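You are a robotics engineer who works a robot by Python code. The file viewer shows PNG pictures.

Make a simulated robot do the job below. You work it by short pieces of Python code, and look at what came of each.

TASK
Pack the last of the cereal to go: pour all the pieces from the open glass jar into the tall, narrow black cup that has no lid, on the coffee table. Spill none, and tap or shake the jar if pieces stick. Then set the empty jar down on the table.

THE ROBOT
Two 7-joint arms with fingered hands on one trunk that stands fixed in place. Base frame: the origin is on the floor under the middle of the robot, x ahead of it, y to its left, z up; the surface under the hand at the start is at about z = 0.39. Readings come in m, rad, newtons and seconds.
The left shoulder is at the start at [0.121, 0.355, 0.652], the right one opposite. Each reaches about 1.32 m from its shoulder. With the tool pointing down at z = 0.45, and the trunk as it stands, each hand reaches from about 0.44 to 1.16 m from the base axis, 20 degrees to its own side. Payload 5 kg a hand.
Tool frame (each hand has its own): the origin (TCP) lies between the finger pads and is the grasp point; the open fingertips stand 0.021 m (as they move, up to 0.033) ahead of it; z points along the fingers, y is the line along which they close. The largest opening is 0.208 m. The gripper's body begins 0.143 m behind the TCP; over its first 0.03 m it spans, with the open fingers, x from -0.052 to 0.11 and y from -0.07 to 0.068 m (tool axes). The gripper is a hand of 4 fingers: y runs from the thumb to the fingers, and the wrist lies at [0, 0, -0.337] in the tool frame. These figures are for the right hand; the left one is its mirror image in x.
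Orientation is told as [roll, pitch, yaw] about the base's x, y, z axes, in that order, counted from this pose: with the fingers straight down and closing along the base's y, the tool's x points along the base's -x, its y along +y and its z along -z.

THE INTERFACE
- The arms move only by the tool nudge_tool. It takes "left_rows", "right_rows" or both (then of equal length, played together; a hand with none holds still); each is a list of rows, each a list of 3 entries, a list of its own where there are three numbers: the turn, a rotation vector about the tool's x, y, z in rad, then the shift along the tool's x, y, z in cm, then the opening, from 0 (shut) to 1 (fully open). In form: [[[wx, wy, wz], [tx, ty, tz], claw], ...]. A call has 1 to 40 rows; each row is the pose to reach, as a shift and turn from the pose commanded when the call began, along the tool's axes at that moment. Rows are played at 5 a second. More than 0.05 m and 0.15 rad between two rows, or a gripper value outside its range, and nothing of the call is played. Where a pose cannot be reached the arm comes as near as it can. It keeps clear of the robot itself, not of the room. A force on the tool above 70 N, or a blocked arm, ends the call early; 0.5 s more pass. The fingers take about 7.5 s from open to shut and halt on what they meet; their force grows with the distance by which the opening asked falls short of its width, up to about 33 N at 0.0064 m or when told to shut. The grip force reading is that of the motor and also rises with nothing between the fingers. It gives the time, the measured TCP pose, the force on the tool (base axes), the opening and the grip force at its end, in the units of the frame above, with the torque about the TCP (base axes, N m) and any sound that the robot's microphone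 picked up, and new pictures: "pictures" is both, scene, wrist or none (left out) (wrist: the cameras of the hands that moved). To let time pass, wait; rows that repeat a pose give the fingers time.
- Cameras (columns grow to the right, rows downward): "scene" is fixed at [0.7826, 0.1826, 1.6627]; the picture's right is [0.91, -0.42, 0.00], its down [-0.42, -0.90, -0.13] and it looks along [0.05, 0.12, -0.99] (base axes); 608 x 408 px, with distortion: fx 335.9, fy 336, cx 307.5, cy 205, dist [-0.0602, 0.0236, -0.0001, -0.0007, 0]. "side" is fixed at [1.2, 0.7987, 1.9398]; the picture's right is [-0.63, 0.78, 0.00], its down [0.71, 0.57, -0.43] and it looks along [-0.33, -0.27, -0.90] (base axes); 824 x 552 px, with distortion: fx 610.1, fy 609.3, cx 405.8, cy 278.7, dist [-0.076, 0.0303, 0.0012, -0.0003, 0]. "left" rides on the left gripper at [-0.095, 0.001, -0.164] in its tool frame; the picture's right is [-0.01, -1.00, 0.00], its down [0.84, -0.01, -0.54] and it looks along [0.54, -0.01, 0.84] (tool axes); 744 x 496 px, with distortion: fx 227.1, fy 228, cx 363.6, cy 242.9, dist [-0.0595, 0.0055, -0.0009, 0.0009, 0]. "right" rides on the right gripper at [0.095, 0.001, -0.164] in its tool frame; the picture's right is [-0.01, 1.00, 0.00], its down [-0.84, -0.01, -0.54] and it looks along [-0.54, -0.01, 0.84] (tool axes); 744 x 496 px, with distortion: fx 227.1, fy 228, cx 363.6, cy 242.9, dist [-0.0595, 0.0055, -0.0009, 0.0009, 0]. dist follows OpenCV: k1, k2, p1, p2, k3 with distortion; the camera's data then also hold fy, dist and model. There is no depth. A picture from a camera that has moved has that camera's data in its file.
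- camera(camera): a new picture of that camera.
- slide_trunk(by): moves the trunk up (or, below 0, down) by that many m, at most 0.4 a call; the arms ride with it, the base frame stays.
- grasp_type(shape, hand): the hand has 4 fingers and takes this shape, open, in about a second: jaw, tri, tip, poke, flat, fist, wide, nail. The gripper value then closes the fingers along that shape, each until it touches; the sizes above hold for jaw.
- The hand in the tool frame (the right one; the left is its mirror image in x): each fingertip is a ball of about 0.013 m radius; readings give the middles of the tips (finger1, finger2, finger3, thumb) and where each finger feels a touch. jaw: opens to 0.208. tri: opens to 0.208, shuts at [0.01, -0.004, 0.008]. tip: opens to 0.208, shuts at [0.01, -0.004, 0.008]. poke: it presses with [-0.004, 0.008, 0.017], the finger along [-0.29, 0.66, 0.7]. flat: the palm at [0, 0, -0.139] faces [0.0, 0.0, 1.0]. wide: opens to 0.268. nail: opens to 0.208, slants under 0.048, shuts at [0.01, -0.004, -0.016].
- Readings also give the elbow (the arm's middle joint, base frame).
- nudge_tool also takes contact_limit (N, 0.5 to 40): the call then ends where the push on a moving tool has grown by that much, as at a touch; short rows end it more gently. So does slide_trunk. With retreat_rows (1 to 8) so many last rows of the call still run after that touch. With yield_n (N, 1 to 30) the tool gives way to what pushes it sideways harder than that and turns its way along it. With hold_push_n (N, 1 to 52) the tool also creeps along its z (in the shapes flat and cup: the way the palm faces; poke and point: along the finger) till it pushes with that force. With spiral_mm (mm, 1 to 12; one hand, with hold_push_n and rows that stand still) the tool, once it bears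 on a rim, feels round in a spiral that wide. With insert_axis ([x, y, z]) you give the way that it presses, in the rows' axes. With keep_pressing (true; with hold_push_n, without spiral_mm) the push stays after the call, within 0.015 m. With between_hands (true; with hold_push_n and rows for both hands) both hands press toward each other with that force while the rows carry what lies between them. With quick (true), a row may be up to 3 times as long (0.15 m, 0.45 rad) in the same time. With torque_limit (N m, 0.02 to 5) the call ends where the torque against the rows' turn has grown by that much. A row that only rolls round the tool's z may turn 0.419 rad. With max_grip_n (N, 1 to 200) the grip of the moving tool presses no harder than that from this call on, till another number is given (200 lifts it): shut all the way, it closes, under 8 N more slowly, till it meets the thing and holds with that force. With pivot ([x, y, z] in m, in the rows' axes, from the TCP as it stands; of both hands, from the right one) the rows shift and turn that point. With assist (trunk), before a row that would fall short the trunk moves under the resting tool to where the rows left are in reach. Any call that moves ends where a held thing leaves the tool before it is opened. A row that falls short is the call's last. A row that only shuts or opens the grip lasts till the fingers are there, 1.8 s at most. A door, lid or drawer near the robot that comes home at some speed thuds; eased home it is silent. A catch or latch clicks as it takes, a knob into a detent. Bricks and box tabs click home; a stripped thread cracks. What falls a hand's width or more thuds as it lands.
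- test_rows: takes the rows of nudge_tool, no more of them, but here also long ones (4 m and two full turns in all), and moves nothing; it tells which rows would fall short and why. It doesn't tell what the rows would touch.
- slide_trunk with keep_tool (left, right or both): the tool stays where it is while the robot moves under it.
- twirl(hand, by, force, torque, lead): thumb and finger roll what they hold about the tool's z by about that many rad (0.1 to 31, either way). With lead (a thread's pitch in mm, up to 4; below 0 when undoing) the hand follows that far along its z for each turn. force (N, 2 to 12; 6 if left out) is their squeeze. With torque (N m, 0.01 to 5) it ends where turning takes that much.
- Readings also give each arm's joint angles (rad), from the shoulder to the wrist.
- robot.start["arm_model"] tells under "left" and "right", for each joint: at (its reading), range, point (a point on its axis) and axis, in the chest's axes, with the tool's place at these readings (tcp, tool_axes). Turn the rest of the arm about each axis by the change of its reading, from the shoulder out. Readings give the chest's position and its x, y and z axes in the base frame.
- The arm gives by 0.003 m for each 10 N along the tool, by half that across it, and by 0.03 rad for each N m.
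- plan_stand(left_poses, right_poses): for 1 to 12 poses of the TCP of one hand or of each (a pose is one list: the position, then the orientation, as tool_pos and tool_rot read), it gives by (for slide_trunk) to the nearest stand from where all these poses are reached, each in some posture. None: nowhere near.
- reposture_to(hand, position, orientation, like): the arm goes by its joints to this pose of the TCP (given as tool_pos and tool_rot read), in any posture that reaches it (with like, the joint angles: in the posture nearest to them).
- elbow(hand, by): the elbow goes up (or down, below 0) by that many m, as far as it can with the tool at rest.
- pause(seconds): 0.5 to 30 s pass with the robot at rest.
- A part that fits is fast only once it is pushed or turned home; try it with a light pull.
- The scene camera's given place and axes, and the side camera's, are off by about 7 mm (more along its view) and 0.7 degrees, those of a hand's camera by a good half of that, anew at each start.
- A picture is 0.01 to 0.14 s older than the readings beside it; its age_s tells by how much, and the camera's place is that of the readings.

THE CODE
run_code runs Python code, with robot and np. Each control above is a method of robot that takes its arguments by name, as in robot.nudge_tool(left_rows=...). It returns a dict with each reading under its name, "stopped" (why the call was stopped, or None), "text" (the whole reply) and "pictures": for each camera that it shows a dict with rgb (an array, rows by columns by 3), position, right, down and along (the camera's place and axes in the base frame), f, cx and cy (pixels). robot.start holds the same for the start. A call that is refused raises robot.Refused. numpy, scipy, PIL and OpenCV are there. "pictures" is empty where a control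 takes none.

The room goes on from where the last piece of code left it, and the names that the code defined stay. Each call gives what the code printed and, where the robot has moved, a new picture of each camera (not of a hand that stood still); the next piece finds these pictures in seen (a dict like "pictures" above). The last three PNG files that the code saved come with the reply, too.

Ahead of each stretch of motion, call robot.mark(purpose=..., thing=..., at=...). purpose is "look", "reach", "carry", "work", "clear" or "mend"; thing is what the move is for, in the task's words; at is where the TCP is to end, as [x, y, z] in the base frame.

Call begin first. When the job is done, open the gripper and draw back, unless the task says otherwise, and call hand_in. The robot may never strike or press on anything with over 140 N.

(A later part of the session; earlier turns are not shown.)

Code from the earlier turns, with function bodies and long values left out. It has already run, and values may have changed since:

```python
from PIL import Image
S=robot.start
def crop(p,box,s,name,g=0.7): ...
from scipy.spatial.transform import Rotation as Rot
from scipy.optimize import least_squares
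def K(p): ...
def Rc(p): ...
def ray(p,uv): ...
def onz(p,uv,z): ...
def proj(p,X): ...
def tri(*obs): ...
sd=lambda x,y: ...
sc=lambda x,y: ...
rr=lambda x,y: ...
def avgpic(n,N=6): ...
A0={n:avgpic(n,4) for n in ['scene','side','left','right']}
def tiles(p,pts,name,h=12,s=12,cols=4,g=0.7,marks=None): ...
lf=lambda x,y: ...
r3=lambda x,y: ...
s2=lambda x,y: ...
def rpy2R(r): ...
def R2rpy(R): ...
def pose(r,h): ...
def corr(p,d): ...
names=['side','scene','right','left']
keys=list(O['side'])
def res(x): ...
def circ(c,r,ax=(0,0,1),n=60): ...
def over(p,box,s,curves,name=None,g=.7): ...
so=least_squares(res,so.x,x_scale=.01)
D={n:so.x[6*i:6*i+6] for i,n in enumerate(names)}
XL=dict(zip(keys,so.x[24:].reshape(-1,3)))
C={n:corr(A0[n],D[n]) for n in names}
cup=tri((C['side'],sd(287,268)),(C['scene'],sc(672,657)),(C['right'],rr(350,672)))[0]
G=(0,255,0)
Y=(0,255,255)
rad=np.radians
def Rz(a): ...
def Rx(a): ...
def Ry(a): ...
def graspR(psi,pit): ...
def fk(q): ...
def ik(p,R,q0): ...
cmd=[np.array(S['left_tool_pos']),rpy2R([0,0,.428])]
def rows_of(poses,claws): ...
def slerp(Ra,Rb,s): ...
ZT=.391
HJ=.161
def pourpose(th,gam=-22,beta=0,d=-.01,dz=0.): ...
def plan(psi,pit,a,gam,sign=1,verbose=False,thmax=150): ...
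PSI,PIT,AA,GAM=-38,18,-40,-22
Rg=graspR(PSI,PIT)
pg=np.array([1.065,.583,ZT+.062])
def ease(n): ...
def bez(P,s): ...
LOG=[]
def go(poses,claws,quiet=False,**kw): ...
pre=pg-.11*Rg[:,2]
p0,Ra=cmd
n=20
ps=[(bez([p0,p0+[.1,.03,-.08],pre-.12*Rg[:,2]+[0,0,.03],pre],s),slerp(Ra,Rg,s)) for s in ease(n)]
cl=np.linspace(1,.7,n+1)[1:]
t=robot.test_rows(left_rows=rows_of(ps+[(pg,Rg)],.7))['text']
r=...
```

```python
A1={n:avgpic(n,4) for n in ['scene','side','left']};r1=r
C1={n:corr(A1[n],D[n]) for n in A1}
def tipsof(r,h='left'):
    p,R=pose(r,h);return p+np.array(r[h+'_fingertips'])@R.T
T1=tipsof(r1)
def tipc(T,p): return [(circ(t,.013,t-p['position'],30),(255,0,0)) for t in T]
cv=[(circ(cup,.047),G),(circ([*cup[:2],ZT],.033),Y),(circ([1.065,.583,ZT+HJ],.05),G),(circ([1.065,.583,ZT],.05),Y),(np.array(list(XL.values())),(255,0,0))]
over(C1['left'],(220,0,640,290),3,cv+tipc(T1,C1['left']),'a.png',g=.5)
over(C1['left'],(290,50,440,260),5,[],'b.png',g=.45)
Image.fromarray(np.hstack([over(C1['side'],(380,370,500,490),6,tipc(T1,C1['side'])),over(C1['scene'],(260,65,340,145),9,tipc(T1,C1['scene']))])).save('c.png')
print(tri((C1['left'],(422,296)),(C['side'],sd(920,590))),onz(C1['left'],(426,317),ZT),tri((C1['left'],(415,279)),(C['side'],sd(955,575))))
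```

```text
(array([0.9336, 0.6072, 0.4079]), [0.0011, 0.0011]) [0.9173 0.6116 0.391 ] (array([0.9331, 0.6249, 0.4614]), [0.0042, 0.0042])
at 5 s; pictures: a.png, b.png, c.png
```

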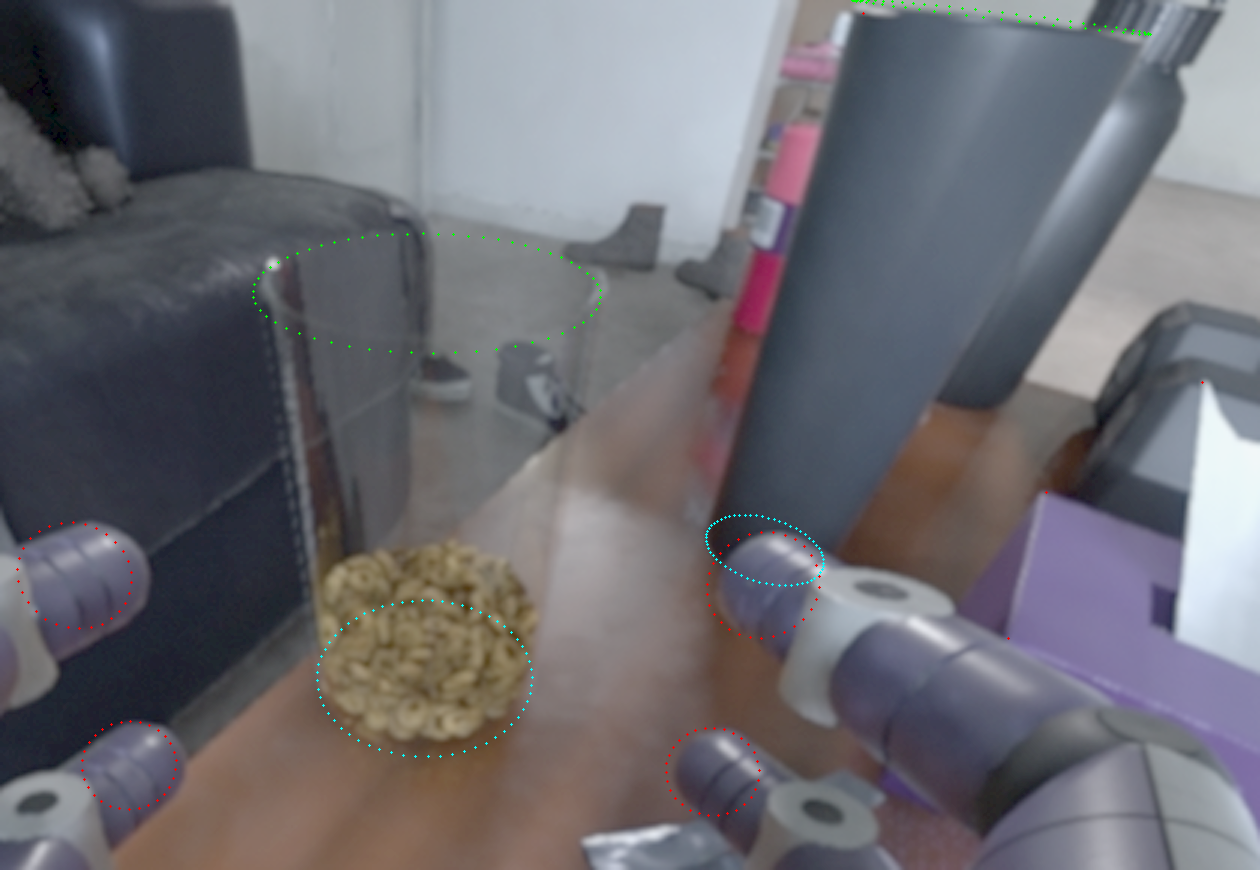

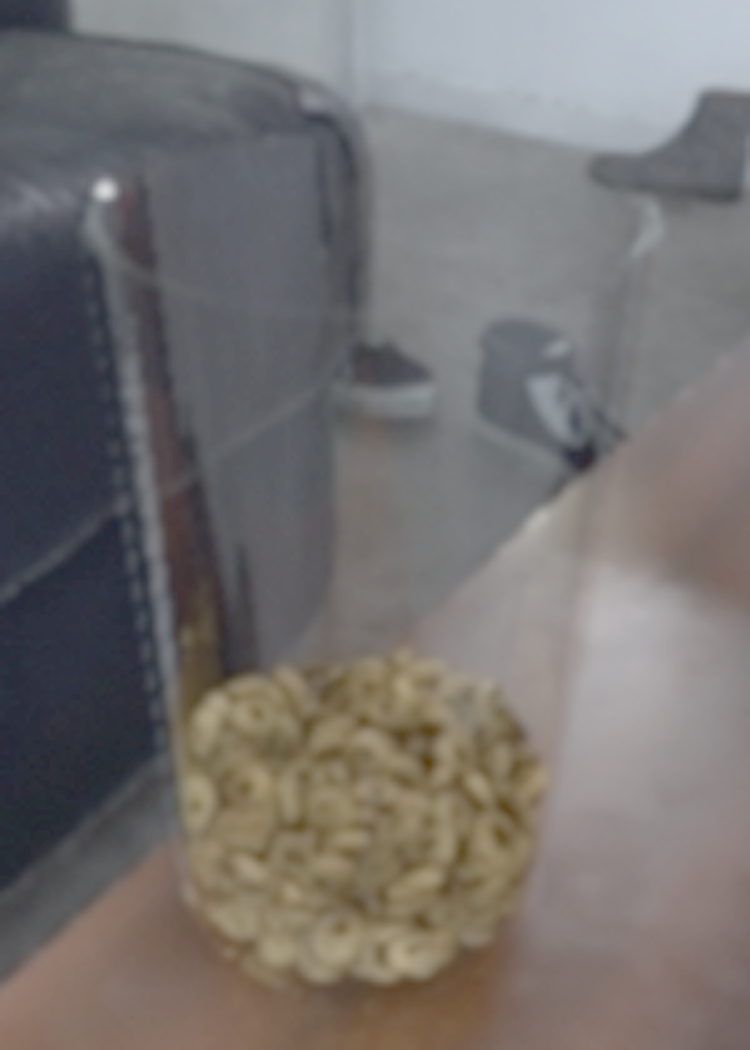

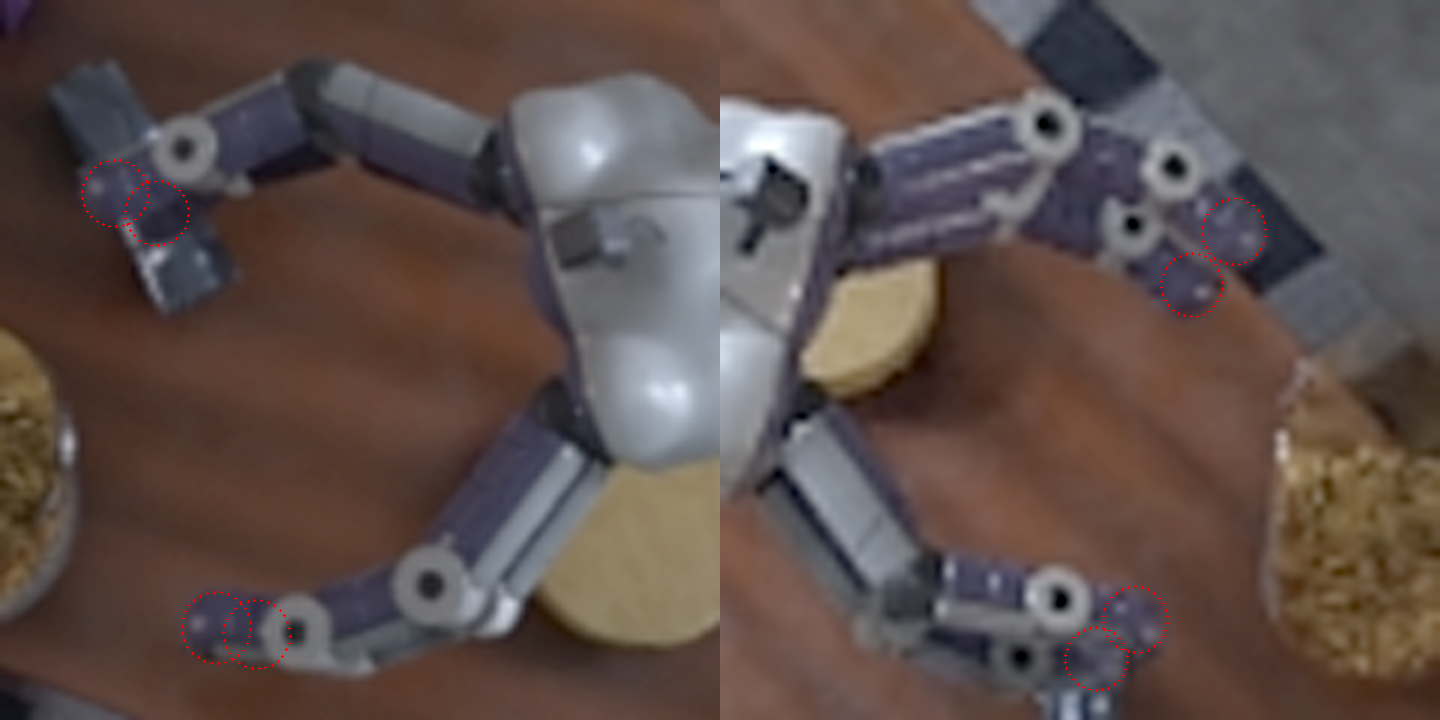

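```python
pg=np.array([1.0645,.5825,ZT+.063])-.002*np.array([np.cos(rad(PSI)),np.sin(rad(PSI)),0])
p0=cmd[0].copy()
ps=[(p0+(pg-p0)*s,Rg) for s in ease(9)]
cl=list(np.linspace(.7,.58,10)[1:])
robot.mark(purpose='reach',thing='open glass jar',at=pg.tolist())
r=go(ps+[(pg,Rg)]*3,cl+[.4,.4,.4],max_grip_n=26)
```

```text
time: 8.1
left_tool_pos: [1.064, 0.5834, 0.4543]
left_tool_rot: [0.005, -1.253, -0.673]
left_ft_force: [1.3, -0.4, 0.2]
left_mean force: [0.99, -0.24, 0.31]
left_moment: [0.0, 0.06, -0.02]
left_width: 0.0901
left_grasp_force: 26.3
left_shape: jaw
left_fingertips: [[-0.0287, 0.0563, 0.0083], [0.0288, 0.0591, 0.0074], [0.029, -0.0598, 0.0076], [-0.0296, -0.0571, 0.0076]]
left_touch: [[-0.0292, 0.0468, 0.0061], [0.0281, 0.0486, 0.0103], [0.0292, -0.05, 0.0101], [-0.0292, -0.0464, 0.0049]]
left_joint angles: [-1.082, 1.965, 1.281, 1.333, -0.188, 0.51, -3.014]
left_elbow: [0.3491, 0.812, 0.6581]
right_tool_pos: [0.6746, -0.0005, 0.9623]
right_tool_rot: [0.004, -0.009, 0.428]
right_ft_force: [-1.5, -0.1, 0.3]
right_mean force: [-0.05, 0.15, 0.18]
right_moment: [0.0, -0.01, 0.01]
right_width: 0.2081
right_grasp_force: 0.0
right_shape: jaw
right_fingertips: [[0.0291, 0.1157, 0.0095], [-0.0288, 0.1164, 0.009], [-0.0286, -0.1155, 0.0086], [0.0287, -0.1172, 0.0082]]
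right_joint angles: [2.965, 0.01, -1.819, 0.871, -0.654, 2.009, 2.096]
right_elbow: [0.4142, -0.3246, 1.0654]
left joints allow a turn about the tool's z of: [0.0, -6.283]
trunk travel left (down, up): [-0.038, 0.583]
chest position: [0.1034, -0.0, 0.6596]
chest axes: [[0.9127, 0.0, -0.4086], [0.0, 1.0, 0.0], [0.4086, 0.0, 0.9127]]
err [ 0.0011 -0.0003  0.0003] [ 0.003  0.002 -0.005]
at 8 s; pictures: scene, left, side
```

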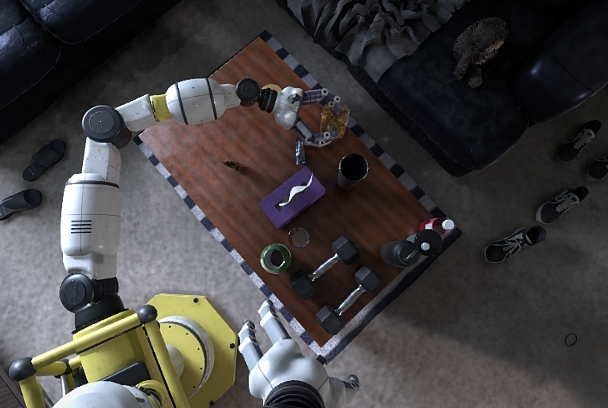

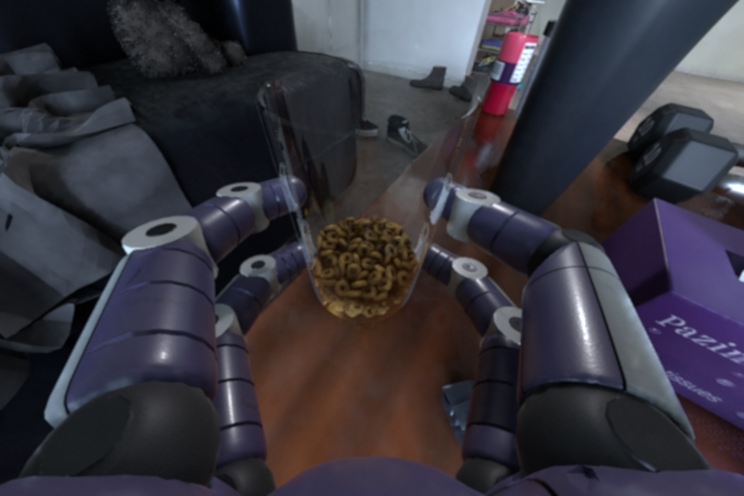

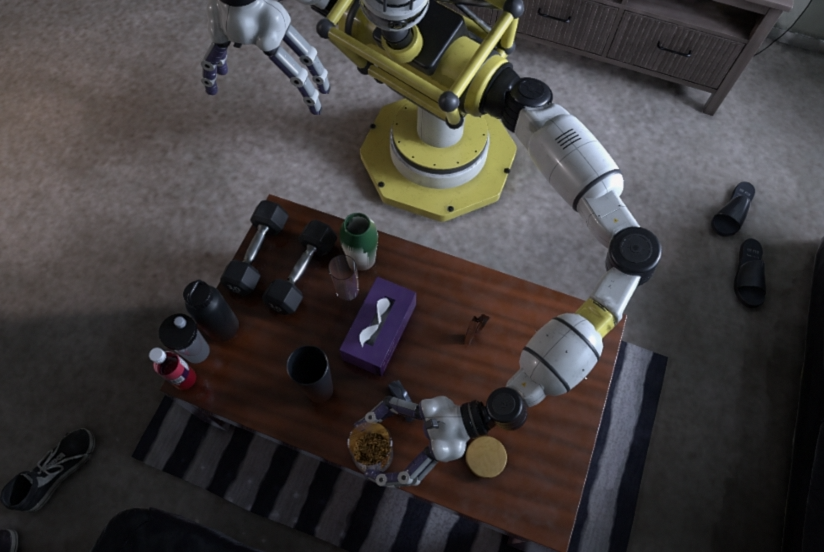

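```python
A2={n:avgpic(n,4) for n in ['scene','side','left']};r2=r
C2={n:corr(A2[n],D[n]) for n in A2};T2=tipsof(r2)
cv=[(circ([*cup[:2],ZT],.033),Y),(circ([1.0645,.5825,ZT+.163],.05),G),(circ([1.0645,.5825,ZT],.05),Y),(np.array(list(XL.values())),(255,0,0))]
over(C2['left'],(230,50,530,340),4,cv+tipc(T2,C2['left']),'a.png',g=.5)
tiles(A1['left'],{k:proj(C1['left'],XL[k])[0] for k in('b1','b2','tis')},'b.png')
tiles(A2['left'],{k:proj(C2['left'],XL[k])[0] for k in('b1',)},'c.png')
print(proj(C2['left'],XL['b2']))
```

```text
[[657.0399 197.1418]]
at 8 s; pictures: a.png, b.png, c.png
```

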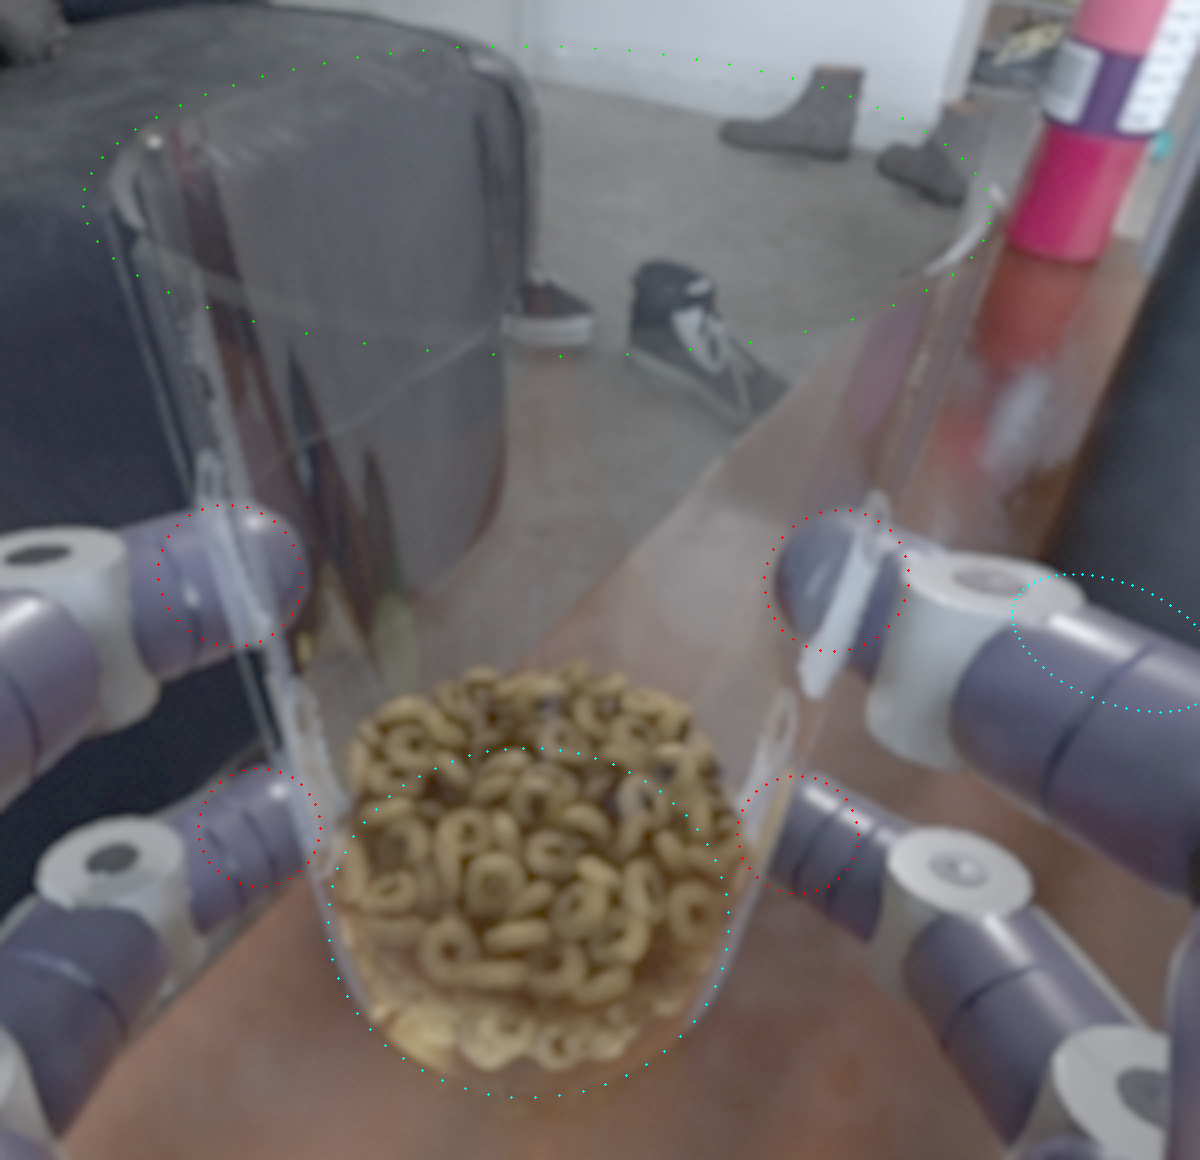

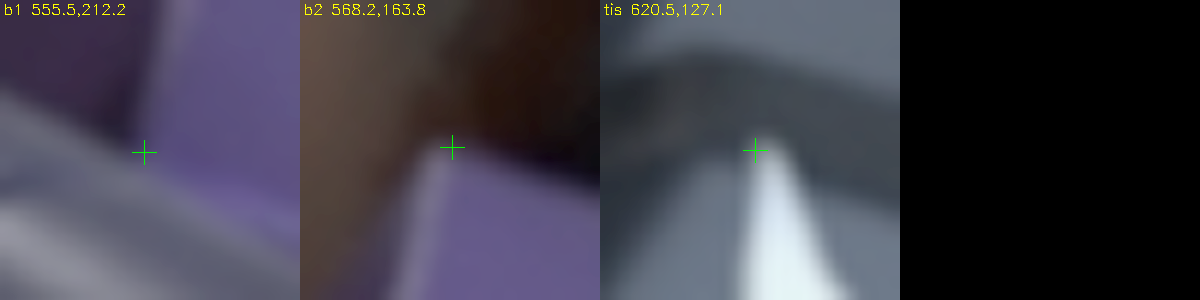

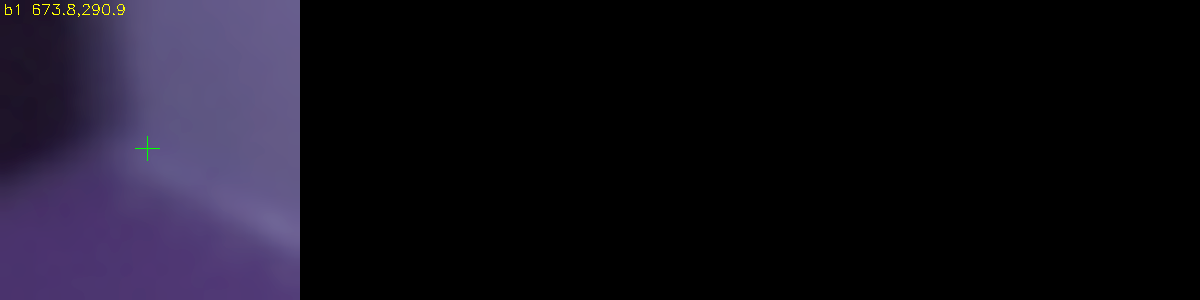

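```python
RJ,HJ=.049,.163
cup=np.array([1.0245,.3695,.6125]);RC=.047
pm,Rm=pose(r2,'left')
rimT=Rm.T@(np.array([1.0648,.583,ZT+HJ])-pm); axT=Rm.T@np.array([0,0,1.])
dnT=Rm.T@Rz(PSI-AA)@np.array([0,-1,0.])
def JT():
    d=dnT-axT*(dnT@axT);d/=np.linalg.norm(d);return np.c_[np.cross(-d,axT),-d,axT],d
U=Rz(GAM)@np.array([0,-1,0.]);V=Rz(GAM)@np.array([1,0,0.])
def pp(th,d,dz,lat=0.):
    J,dn=JT();R=Rz(GAM)@Rx(th)@J.T
    return cup+U*d+V*lat+[0,0,dz]-R@(rimT+RJ*dn),R
def clear(p,R):
    pts=np.vstack([circ(cup-[0,0,h],rr_-h*.06,n=120) for h in(0,.01,.02,.04,.08) for rr_ in(RC,RC-.003)])
    L=(pts-p)@R-rimT;a=L@axT;rho=np.linalg.norm(L-np.outer(a,axT),axis=1)
    dj=np.hypot(rho-RJ,np.maximum(a,0)+np.maximum(-HJ-a,0))*np.where((rho<RJ)&(a<0)&(a>-HJ),-1,1)
    Lt=(pts-p)@R
    sph=[((x,s*y,z),rr_) for x in(-.029,.029) for s in(1,-1) for y,z,rr_ in((.057,.008,.014),(.072,-.02,.02),(.08,-.045,.02),(.085,-.07,.026),(.06,-.11,.026))]+[((-.095,0,-.164),.03)]
    dh=min((np.linalg.norm(Lt-c,axis=1)-rr_).min() for c,rr_ in sph)
    return round(dj.min(),4),round(dh,4)
pe,Re=pp(72,-.012,.028);print(pe)
p0,Ra=cmd;n=28
def sm(x): x=np.clip(x,0,1);return x*x*(3-2*x)
ps=[]
for t in np.arange(1,n+1)/n:
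    s=sm(t)*.5+.5*sm(t/.8)
    ps.append((bez([p0,p0+[0,0,.14],pe-U*.075+[0,0,.0],pe],s),slerp(Ra,Re,sm((t-.15)/.85))))
for p,R in ps[::2]+ps[-1:]: print(p,round(np.degrees(np.arccos((R@axT)[2]))),(p+R@(rimT+RJ*JT()[1])-cup).round(3),clear(p,R))
print(robot.test_rows(left_rows=rows_of(ps+[pp(t,-.012,0.005) for t in range(80,161,10)],.4))['text'])
```

```text
[1.0695 0.483  0.6567]
[1.0629 0.5837 0.456 ] 0 [ 0.041  0.165 -0.057] (np.float64(0.1252), np.float64(0.1093))
[1.0631 0.5836 0.4706] 0 [ 0.041  0.165 -0.042] (np.float64(0.124), np.float64(0.1051))
[1.064  0.5827 0.4958] 0 [ 0.042  0.164 -0.017] (np.float64(0.1213), np.float64(0.1009))
[1.0661 0.5802 0.5269] 3 [0.043 0.157 0.012] (np.float64(0.1144), np.float64(0.0961))
[1.0696 0.5752 0.5593] 7 [0.043 0.144 0.039] (np.float64(0.106), np.float64(0.088))
[1.0738 0.5672 0.5892] 14 [0.044 0.126 0.061] (np.float64(0.097), np.float64(0.0779))
[1.0777 0.5561 0.6142] 22 [0.042 0.104 0.076] (np.float64(0.0875), np.float64(0.0678))
[1.0801 0.5423 0.6329] 31 [0.039 0.081 0.081] (np.float64(0.0766), np.float64(0.0581))
[1.0803 0.5272 0.6453] 40 [0.033 0.058 0.077] (np.float64(0.0638), np.float64(0.0481))
[1.0783 0.5122 0.6523] 49 [0.026 0.039 0.068] (np.float64(0.05), np.float64(0.0382))
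[1.0753 0.4997 0.6554] 57 [0.018 0.025 0.056] (np.float64(0.037), np.float64(0.0299))
[1.0727 0.4916 0.6564] 64 [0.012 0.017 0.043] (np.float64(0.0271), np.float64(0.0262))
[1.0708 0.4863 0.6567] 69 [0.007 0.013 0.034] (np.float64(0.0201), np.float64(0.0249))
[1.0697 0.4834 0.6567] 72 [0.005 0.011 0.029] (np.float64(0.0163), np.float64(0.0244))
[1.0695 0.483  0.6567] 72 [0.004 0.011 0.028] (np.float64(0.0158), np.float64(0.0243))
every row is in reach
left fingertips at the last pose, as now bent (base frame): [[1.055, 0.316, 0.716], [1.046, 0.325, 0.772], [1.007, 0.433, 0.741], [1.018, 0.418, 0.686]]
at 8 s; pictures: scene, side
```

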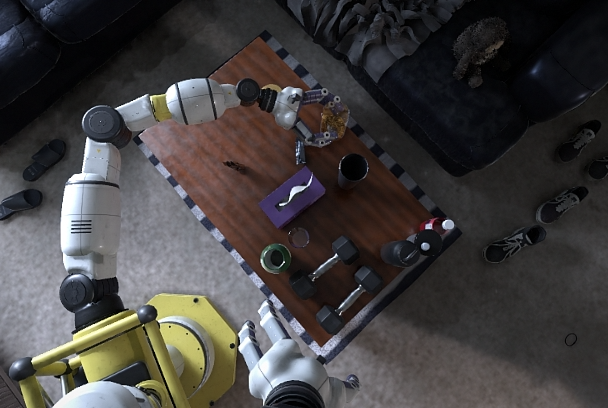

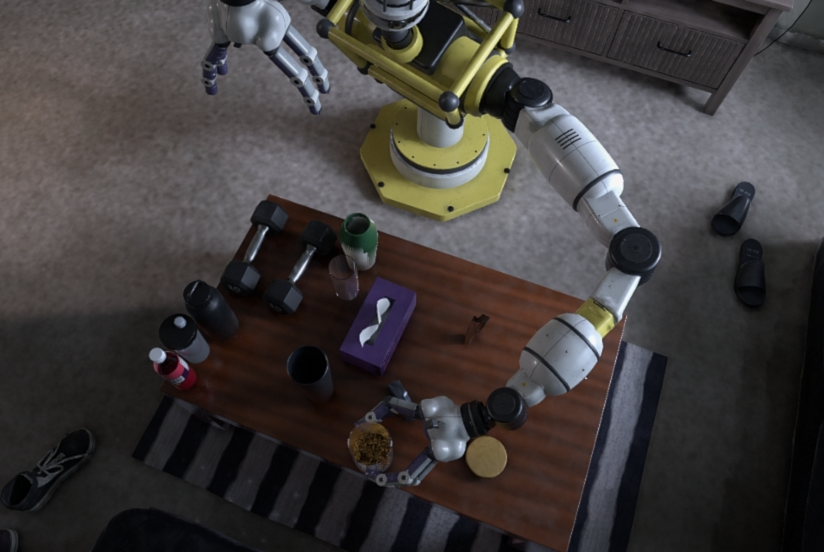

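```python
robot.mark(purpose='carry',thing='open glass jar',at=pe.tolist())
r=go(ps,.4)
```

```text
time: 14.2
left_tool_pos: [1.0697, 0.4835, 0.6576]
left_tool_rot: [0.817, -0.102, -1.712]
left_ft_force: [0.0, 0.2, -3.1]
left_moment: [0.02, -0.03, 0.0]
left_width: 0.0898
left_grasp_force: 25.7
left_shape: jaw
left_fingertips: [[-0.0287, 0.0563, 0.0083], [0.0283, 0.0577, 0.008], [0.029, -0.0598, 0.0076], [-0.0304, -0.0566, 0.0084]]
left_touch: [[-0.0295, 0.0463, 0.0058], [0.0289, 0.0491, 0.0096], [0.0285, -0.0511, 0.0105], [-0.0293, -0.048, 0.0053]]
left_joint angles: [-0.319, 2.327, 0.759, 1.496, -1.253, 0.689, -2.693]
left_elbow: [0.3877, 0.7091, 0.9057]
right_tool_pos: [0.6747, -0.0005, 0.9621]
right_tool_rot: [0.004, -0.009, 0.428]
right_ft_force: [0.0, -0.6, 0.1]
right_moment: [0.01, -0.02, -0.01]
right_width: 0.2081
right_grasp_force: 0.3
right_shape: jaw
right_fingertips: [[0.0291, 0.1157, 0.0095], [-0.0288, 0.1164, 0.009], [-0.0286, -0.1155, 0.0086], [0.0287, -0.1172, 0.0082]]
right_joint angles: [2.962, 0.012, -1.819, 0.874, -0.654, 2.007, 2.098]
right_elbow: [0.4172, -0.3245, 1.0687]
left joints allow a turn about the tool's z of: [0.349, -5.934]
trunk travel left (down, up): [-0.038, 0.583]
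chest position: [0.1035, 0.0005, 0.6603]
chest axes: [[0.9134, 0.0, -0.407], [0.0, 1.0, -0.0001], [0.407, 0.0001, 0.9134]]
err [0.0002 0.0005 0.0009] [-0.001  0.001  0.002]
at 14 s; pictures: scene, left, side
```

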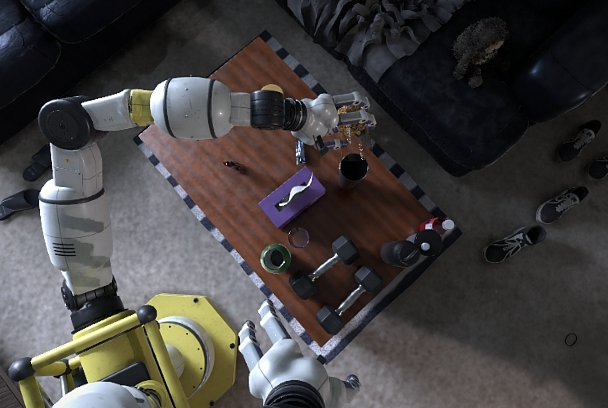

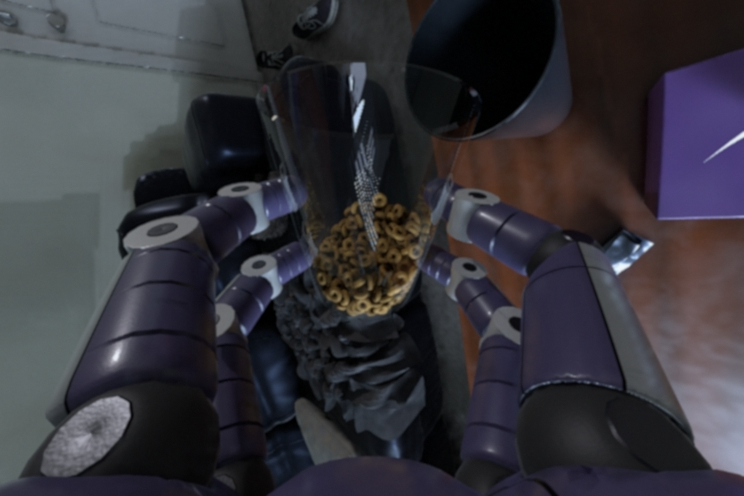

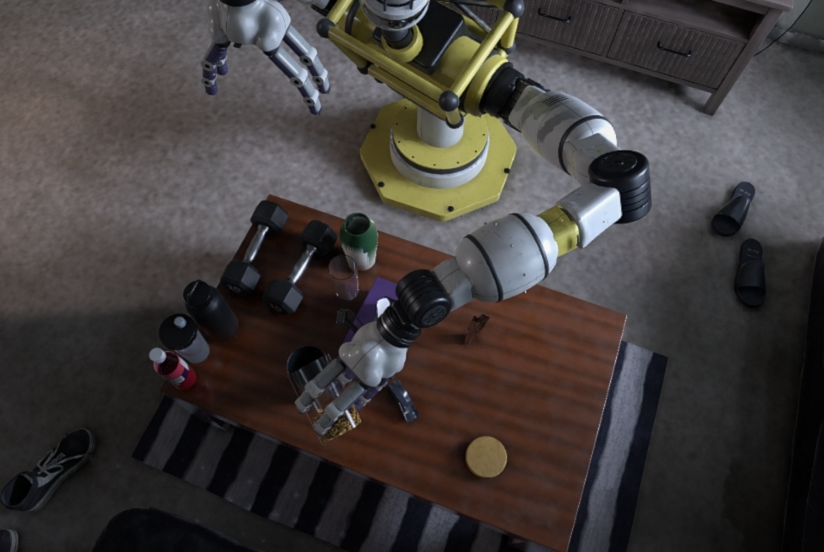

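```python
A3={n:avgpic(n,4) for n in names};r3=r
C3={n:corr(A3[n],D[n]) for n in A3};T3=tipsof(r3)
def model(r):
    p,R=pose(r,'left');c=p+R@rimT;a=R@axT
    return [(circ(cup,RC),G),(circ([*cup[:2],ZT],.033),Y),(circ(c,RJ,a),(255,255,0)),(circ(c-a*HJ,RJ,a),(255,255,0)),(np.array([c+RJ*R@JT()[1]-a*k for k in np.linspace(0,.04,20)]),(255,0,255))]
over(C3['left'],(230,0,600,330),3,model(r3)+tipc(T3,C3['left']),'a.png',g=.5)
over(C3['left'],(240,0,590,170),4,[],'b.png',g=.45)
Image.fromarray(np.hstack([over(C3['side'],(270,335,370,455),5,model(r3)),over(C3['scene'],(330,105,380,191),7,model(r3))[:600],over(C3['right'],(395,270,485,356),7,model(r3),g=.55)[:600]])).save('c.png')
```

```text
at 14 s; pictures: a.png, b.png, c.png
```

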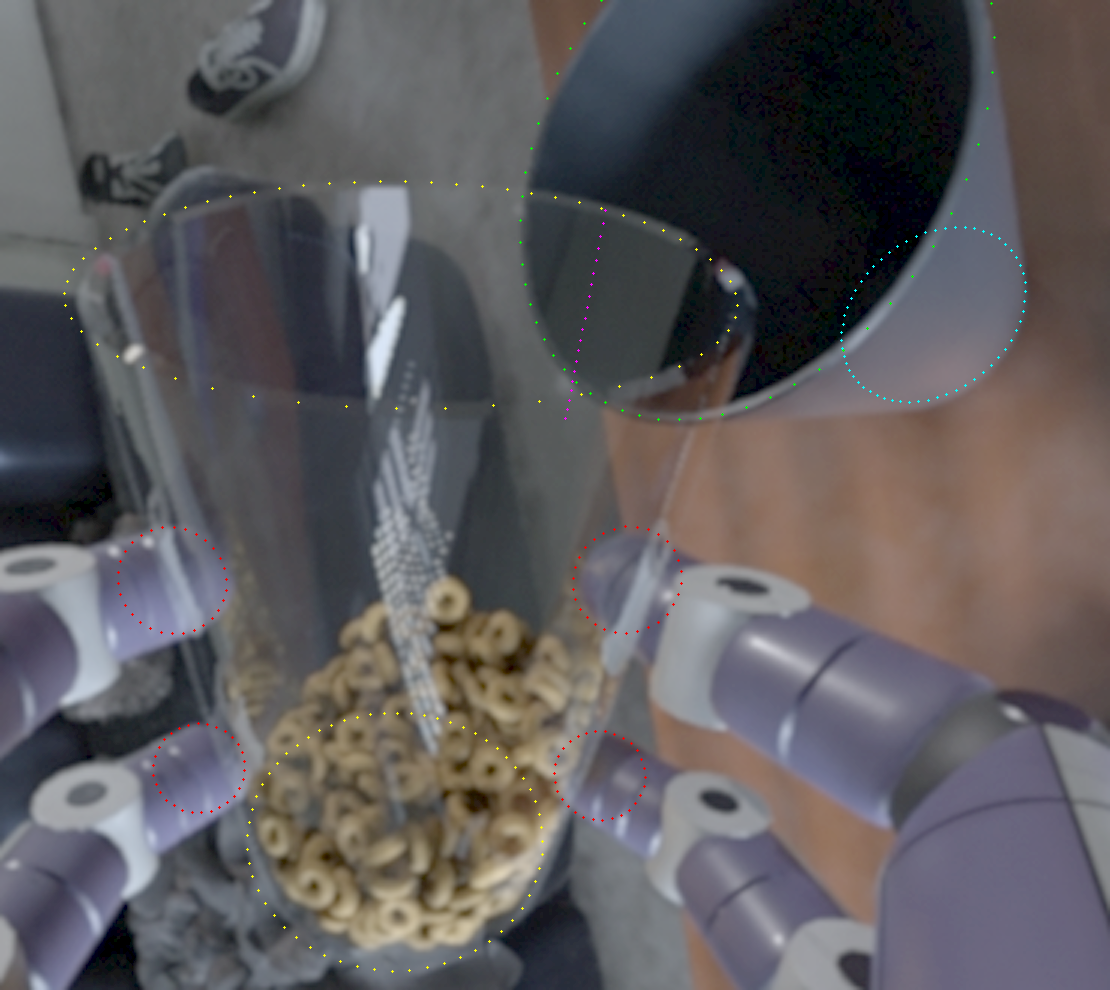

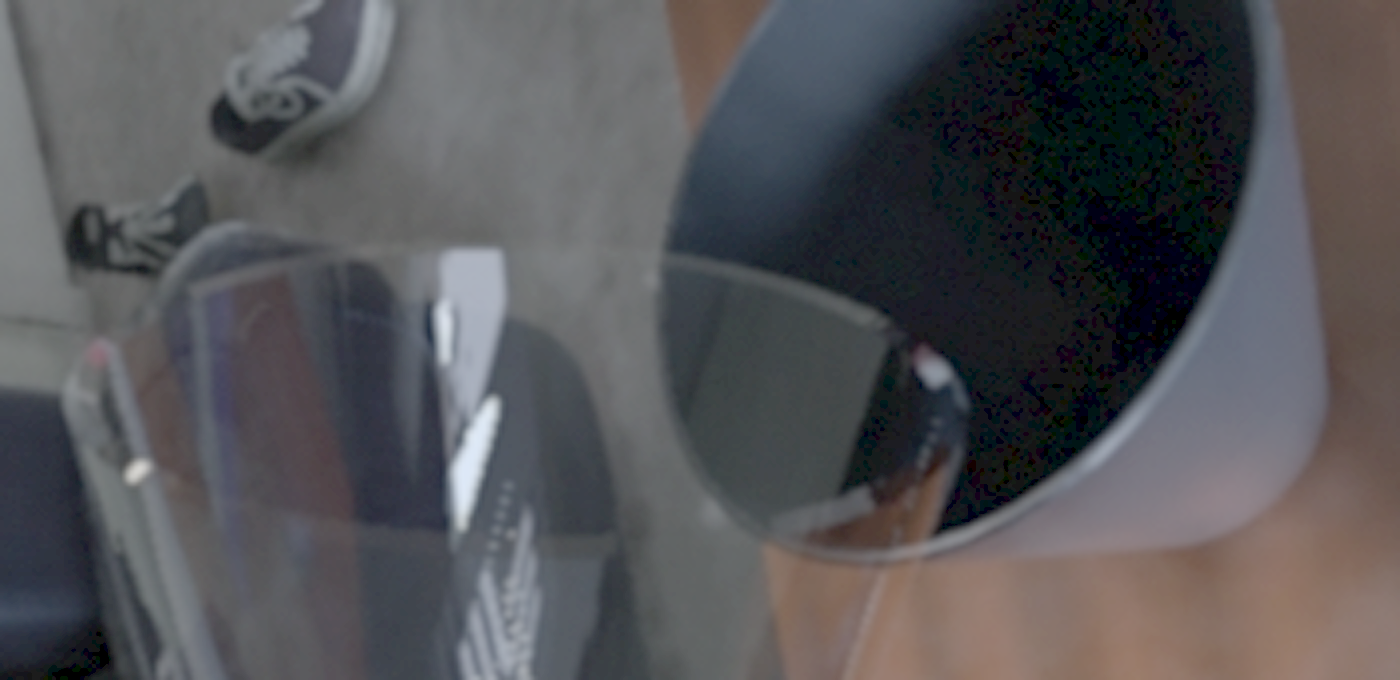

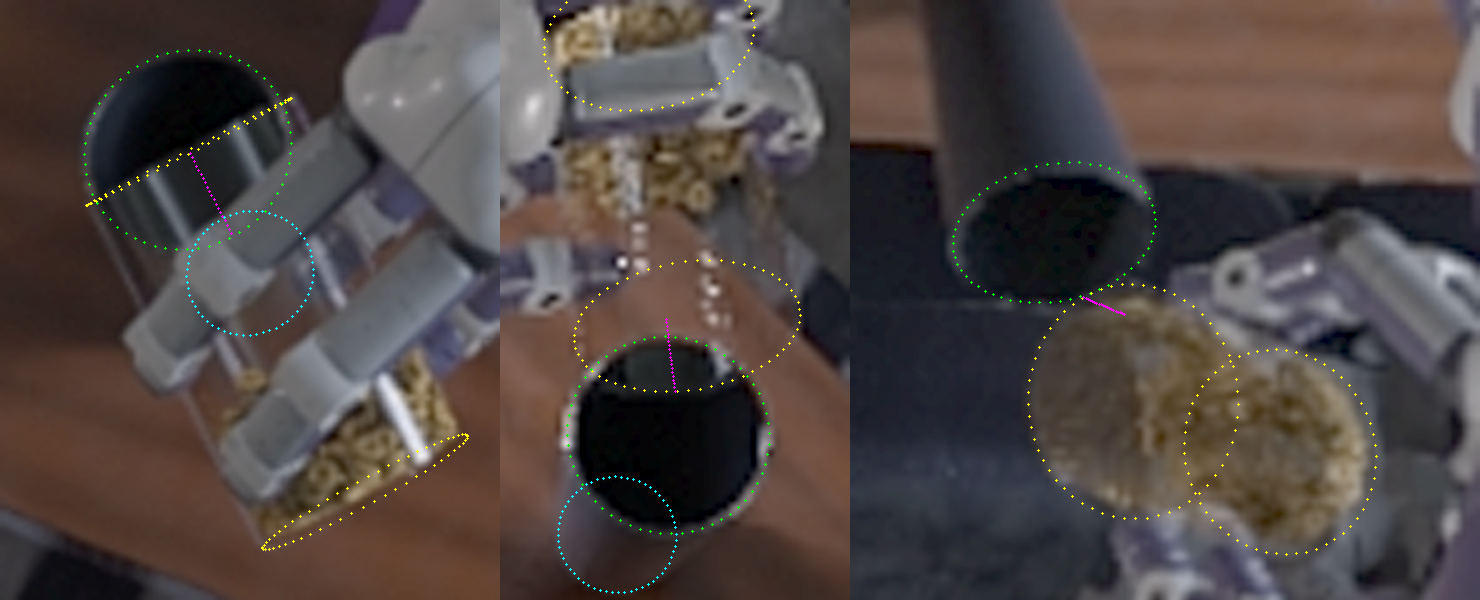

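```python
def cr(x0,y0,s,pts): return np.array([(x0+(x+.5)/s-.5,y0+(y+.5)/s-.5) for x,y in pts])
cupO=cr(240,0,4,[(775,0),(730,68),(695,130),(670,210),(659,300),(665,385),(690,460),(730,515),(790,552),(860,564),(930,556),(1000,532),(1060,497),(1110,455),(1160,393),(1205,320),(1240,240),(1262,160),(1272,80),(1268,10)])
cupI=cr(240,0,4,[(945,530),(1010,507),(1080,460),(1140,390),(1195,305),(1235,210),(1254,110),(1250,20)])
jarO=cr(240,0,4,[(64,400),(75,370),(100,340),(190,285),(290,259),(440,245),(500,244),(660,252),(740,264),(820,288),(890,318),(940,353),(968,400),(968,430),(400,535),(500,542),(600,542)])
jar2=cr(230,50,4,[(105,195),(118,158),(150,125),(240,85),(340,62),(1005,200),(985,240),(930,280),(250,305),(400,345),(135,245)])
jar1=cr(290,50,5,[(85,225),(105,182),(200,152),(300,135),(662,225),(645,197),(640,262),(130,275),(250,310)])
cup1=cr(220,0,3,[(853,12),(930,14),(1020,21),(1100,33),(1143,40)])
cupS=cr(260,320,6,[(160,275),(190,195),(290,153),(370,180),(411,265),(385,335),(280,387),(190,345)])
cupC=cr(290,85,8,[(393,660),(420,580),(510,545),(600,580),(632,660),(595,742),(510,770),(430,742)])
def cres(p,uv,c,r_,ax=(0,0,1)):
    P=proj(p,circ(c,r_,ax,n=360));Q=np.roll(P,-1,0);out=[]
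    for x in uv:
        i=np.argmin(np.linalg.norm((P+Q)/2-x,axis=1));t=Q[i]-P[i];t/=np.linalg.norm(t);e=x-P[i];out.append(t[0]*e[1]-t[1]*e[0])
    return np.array(out)
KN1={0:((75,575),(14,0)),1:((131,765),(6,3)),2:((713,772),(8,2)),3:((764,585),(9,0))}
KN1={i:proj(C1['left'],T1[i])[0]+np.array(o)/3 for i,(c,o) in KN1.items()}
N0=len(so.x)
def res2(x):
    r=list(res(x[:N0]));y=x[N0:];X=dict(zip(keys,x[24:N0].reshape(-1,3)))
    c,rc,ri,rt,rj=y[:3],y[3],y[4],y[5:8],y[8];j0=y[9:12];pe_=y[12:].reshape(3,6)
    cam=[corr(corr(A['left'],x[18:24]),d) for A,d in zip((A1,A2,A3),pe_)]
    camH=corr(A3['left'],x[18:24])
    r+=list((pe_/[.002,.002,.002,.0007,.0007,.0007]).ravel())
    p,R=pose(r3,'left')
    r+=list(cres(cam[2],cupO,c,rc)/.8)+list(cres(cam[2],cupI,c,ri)/.8)+list(cres(camH,jarO,p+R@rt,rj,R@axT)/1.)
    r+=list(cres(cam[1],jar2,j0,rj)/2)+list(cres(cam[0],jar1,j0,rj)/1.)
    r+=list((proj(cam[0],c)[0]-cr(220,0,3,[(992,23)])[0])/[3,1])
    cs,cc=corr(A0['side'],x[:6]),corr(A0['scene'],x[6:12])
    r+=list(cres(cs,cupS,c,rc)/.5)+list(cres(cc,cupC,c,rc)/.5)
    r+=list((proj(cs,j0)[0]-sd(659,742))/.5)+list((proj(cc,j0)[0]-sc(527,228))/.7)
    for k,uv in dict(b2=(567,163.2),tis=(621,126)).items(): r+=list((proj(cam[0],X[k])[0]-uv)/.8)
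    r+=list((proj(cam[1],X['b1'])[0]-(671,291))/1.5)
    for i,uv in KN1.items(): r+=list((proj(corr(A1['left'],x[18:24]),T1[i])[0]-uv)/1.)
    r+=[(rj-.0495)/.001]
    return np.array(r)
s2_=least_squares(res2,np.r_[so.x,cup,.047,.044,rimT,.049,1.0648,.583,ZT+HJ,np.zeros(18)],x_scale=.01)
y=s2_.x[N0:];print(s2_.cost,len(s2_.fun),s2_.x[18:24]);print('cup',y[:5],'was',cup,'rimT',y[5:9],'was',rimT,'jar0',y[9:12]);print(y[12:].reshape(3,6))
p,R=pose(r3,'left');dl=R@(y[5:8]-rimT)-(y[:3]-cup);print('rel shift U,V,z',dl@U,dl@V,dl[2])
```

```text
81.10872978983986 241 [ 0.0001 -0.0039 -0.0023 -0.0001 -0.0011  0.0115]
cup [1.0253 0.3695 0.6117 0.0469 0.0447] was [1.0245 0.3695 0.6125] rimT [-0.0953 -0.001  -0.0301  0.0495] was [-0.095   0.0003 -0.0303] jar0 [1.0652 0.5825 0.5543]
[[ 0.      0.0007 -0.0004 -0.0003  0.0001  0.    ]
 [ 0.0002  0.0001  0.0008 -0.0004 -0.     -0.    ]
 [-0.0008 -0.0003 -0.0001  0.0002 -0.0002 -0.0009]]
rel shift U,V,z 0.0009459962298835762 -0.001323751951402073 -0.00035045840208040033
at 14 s; pictures: none, as the robot has not moved
```

```python
cup=y[:3].copy();RC=.047;rimT=y[5:8].copy();RJ=.0495
D={n:s2_.x[6*i:6*i+6] for i,n in enumerate(names)}
from scipy.optimize import brentq
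def jclear(p,R):
    pts=np.vstack([circ(cup,q,n=180) for q in(RC,.0445)])
    L=(pts-p)@R-rimT;a=L@axT;rho=np.linalg.norm(L-np.outer(a,axT),axis=1)
    out=np.hypot(np.maximum(rho-RJ,0),np.maximum(a,0));ins=np.maximum(rho-RJ,a)
    return np.where(ins<0,ins,out).min()
def lowz(th,d,c=.0035): return brentq(lambda z:jclear(*pp(th,d,z))-c,-.03,.05)
for th in(100,108,116,125,140):
    al=rad(th-90)
    for d in(-.01,-.016,-.022,-.028,-.034):
        dz=lowz(th,d);o=[]
        for ph in(0,45,60,75):
            for v in(.05,.25,.5):
                s=RJ-.042*np.cos(rad(ph));yy=.042*np.sin(rad(ph));x=d+s*np.sin(al)+.002;z=dz+s*np.cos(al)
                vz=v*np.sin(al);t=(-vz+np.sqrt(vz*vz+2*9.81*max(z,0)))/9.81
                o.append(np.hypot(x+v*np.cos(al)*t,yy)*1000)
        print(th,d,'dz %.4f'%dz,np.round(o).astype(int),'hand',clear(*pp(th,d,dz))[1])
```

```text
100 -0.01 dz -0.0025 [ 5  0  5 30 31 36 36 39 46 41 45 55] hand 0.0269
100 -0.016 dz -0.0015 [11  5  1 31 30 33 37 37 43 41 43 51] hand 0.0319
100 -0.022 dz -0.0004 [17 10  4 33 30 31 38 36 41 42 41 48] hand 0.0371
100 -0.028 dz 0.0006 [23 16  9 36 31 30 40 37 38 43 41 45] hand 0.0423
100 -0.034 dz 0.0017 [29 21 13 39 33 30 43 37 37 46 41 43] hand 0.0476
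108 -0.01 dz -0.0075 [ 6  6  6 30 31 33 37 39 44 41 45 53] hand 0.026
108 -0.016 dz -0.0056 [11  9  8 30 30 31 36 37 41 41 43 50] hand 0.0313
108 -0.022 dz -0.0036 [16 13 10 32 30 30 37 37 39 41 42 47] hand 0.0366
108 -0.028 dz -0.0017 [22 17 14 34 31 30 39 36 38 42 41 45] hand 0.0421
108 -0.034 dz 0.0003 [28 22 17 38 32 30 41 37 37 44 41 43] hand 0.0476
116 -0.01 dz -0.0129 [ 5  5  5 30 30 31 37 39 41 42 46 51] hand 0.0244
116 -0.016 dz -0.0100 [11 11 11 30 30 30 36 37 40 41 44 48] hand 0.03
116 -0.022 dz -0.0071 [17 17 17 31 30 30 37 37 38 41 42 46] hand 0.0357
116 -0.028 dz -0.0042 [22 19 18 33 31 30 38 36 37 41 41 44] hand 0.0415
116 -0.034 dz -0.0012 [27 23 21 36 32 30 40 37 37 42 41 43] hand 0.0473
125 -0.01 dz -0.0165 [ 4  4  4 30 30 30 38 39 40 44 47 49] hand 0.0231
125 -0.016 dz -0.0157 [10 10 10 30 30 30 37 37 38 42 44 46] hand 0.0275
125 -0.022 dz -0.0115 [16 16 16 31 30 30 36 37 37 41 42 45] hand 0.0337
125 -0.028 dz -0.0073 [22 22 22 32 31 30 37 36 37 41 41 43] hand 0.0401
125 -0.034 dz -0.0031 [27 25 24 35 32 31 39 37 36 41 41 42] hand 0.0467
140 -0.01 dz -0.0119 [ 2  2  2 31 31 31 39 40 41 47 49 50] hand 0.0289
140 -0.016 dz -0.0125 [ 8  8  8 30 30 30 37 38 38 44 46 47] hand 0.0308
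140 -0.022 dz -0.0123 [14 14 14 30 30 30 36 37 37 42 43 44] hand 0.0339
140 -0.028 dz -0.0107 [20 20 20 31 31 31 36 36 36 41 42 42] hand 0.0382
140 -0.034 dz -0.0070 [26 26 26 34 33 32 37 37 36 41 41 41] hand 0.0442
at 14 s; pictures: none, as the robot has not moved
```

```python
DL=-.023
def pq(th,c=.003,d=None):
    d=DL if d is None else d;return pp(th,d,lowz(th,d,c))
def look(r,N=2,mod=True):
    A={n:avgpic(n,N) for n in names};Cc={n:corr(A[n],D[n]) for n in A};m=model(r) if mod else []
    over(Cc['left'],(230,0,600,340),3,m[:1]+m[2:3],'a.png',g=.55)
    Image.fromarray(np.hstack([over(Cc['side'],(260,325,370,445),5,[]),over(Cc['scene'],(325,105,385,191),7,[])[:600],over(Cc['right'],(395,270,485,356),7,[],g=.55)[:600]])).save('c.png')
    return Cc
def brief(r): print({k:r[k] for k in r if k in('time','stopped','left_tool_pos','left_ft_force','left_mean force','left_moment','left_width','left_grasp_force','left_joint angles') or 'sound' in k})
n=22;ps=[]
for t in np.arange(1,n+1)/n:
    th=72+(97-72)*(.35*sm(t)+.65*(1-(1-t)**2));s=sm(t/.6)
    ps.append(pq(th,.0155+(.003-.0155)*s,-.012+(DL+.012)*s))
print(ps[0][0]-cmd[0])
t=robot.test_rows(left_rows=rows_of(ps,.4))['text'];print(t)
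if 'every row' in t:
    robot.mark(purpose='work',thing='pour the cereal from the glass jar into the black cup',at=pq(135)[0].tolist())
    r=go(ps,.4,quiet=True);brief(r);Cc=look(r)
```

```text
[0.0015 0.0002 0.002 ]
every row is in reach
left fingertips at the last pose, as now bent (base frame): [[1.104, 0.432, 0.704], [1.112, 0.486, 0.724], [1.045, 0.525, 0.635], [1.04, 0.469, 0.618]]
err [0.     0.0002 0.0015] [ 0.003 -0.001  0.002]
{'stopped': None, 'time': 19.3, 'left_tool_pos': [1.0686, 0.4773, 0.6766], 'left_ft_force': [-0.2, 0.5, -4.2], 'left_moment': [-0.01, 0.03, -0.03], 'left_width': 0.0898, 'left_grasp_force': 26.4, 'left_joint angles': [-0.265, 2.398, 0.712, 1.674, -1.85, 0.756, -2.375]}
at 19 s; pictures: scene, left, side, a.png, c.png
```

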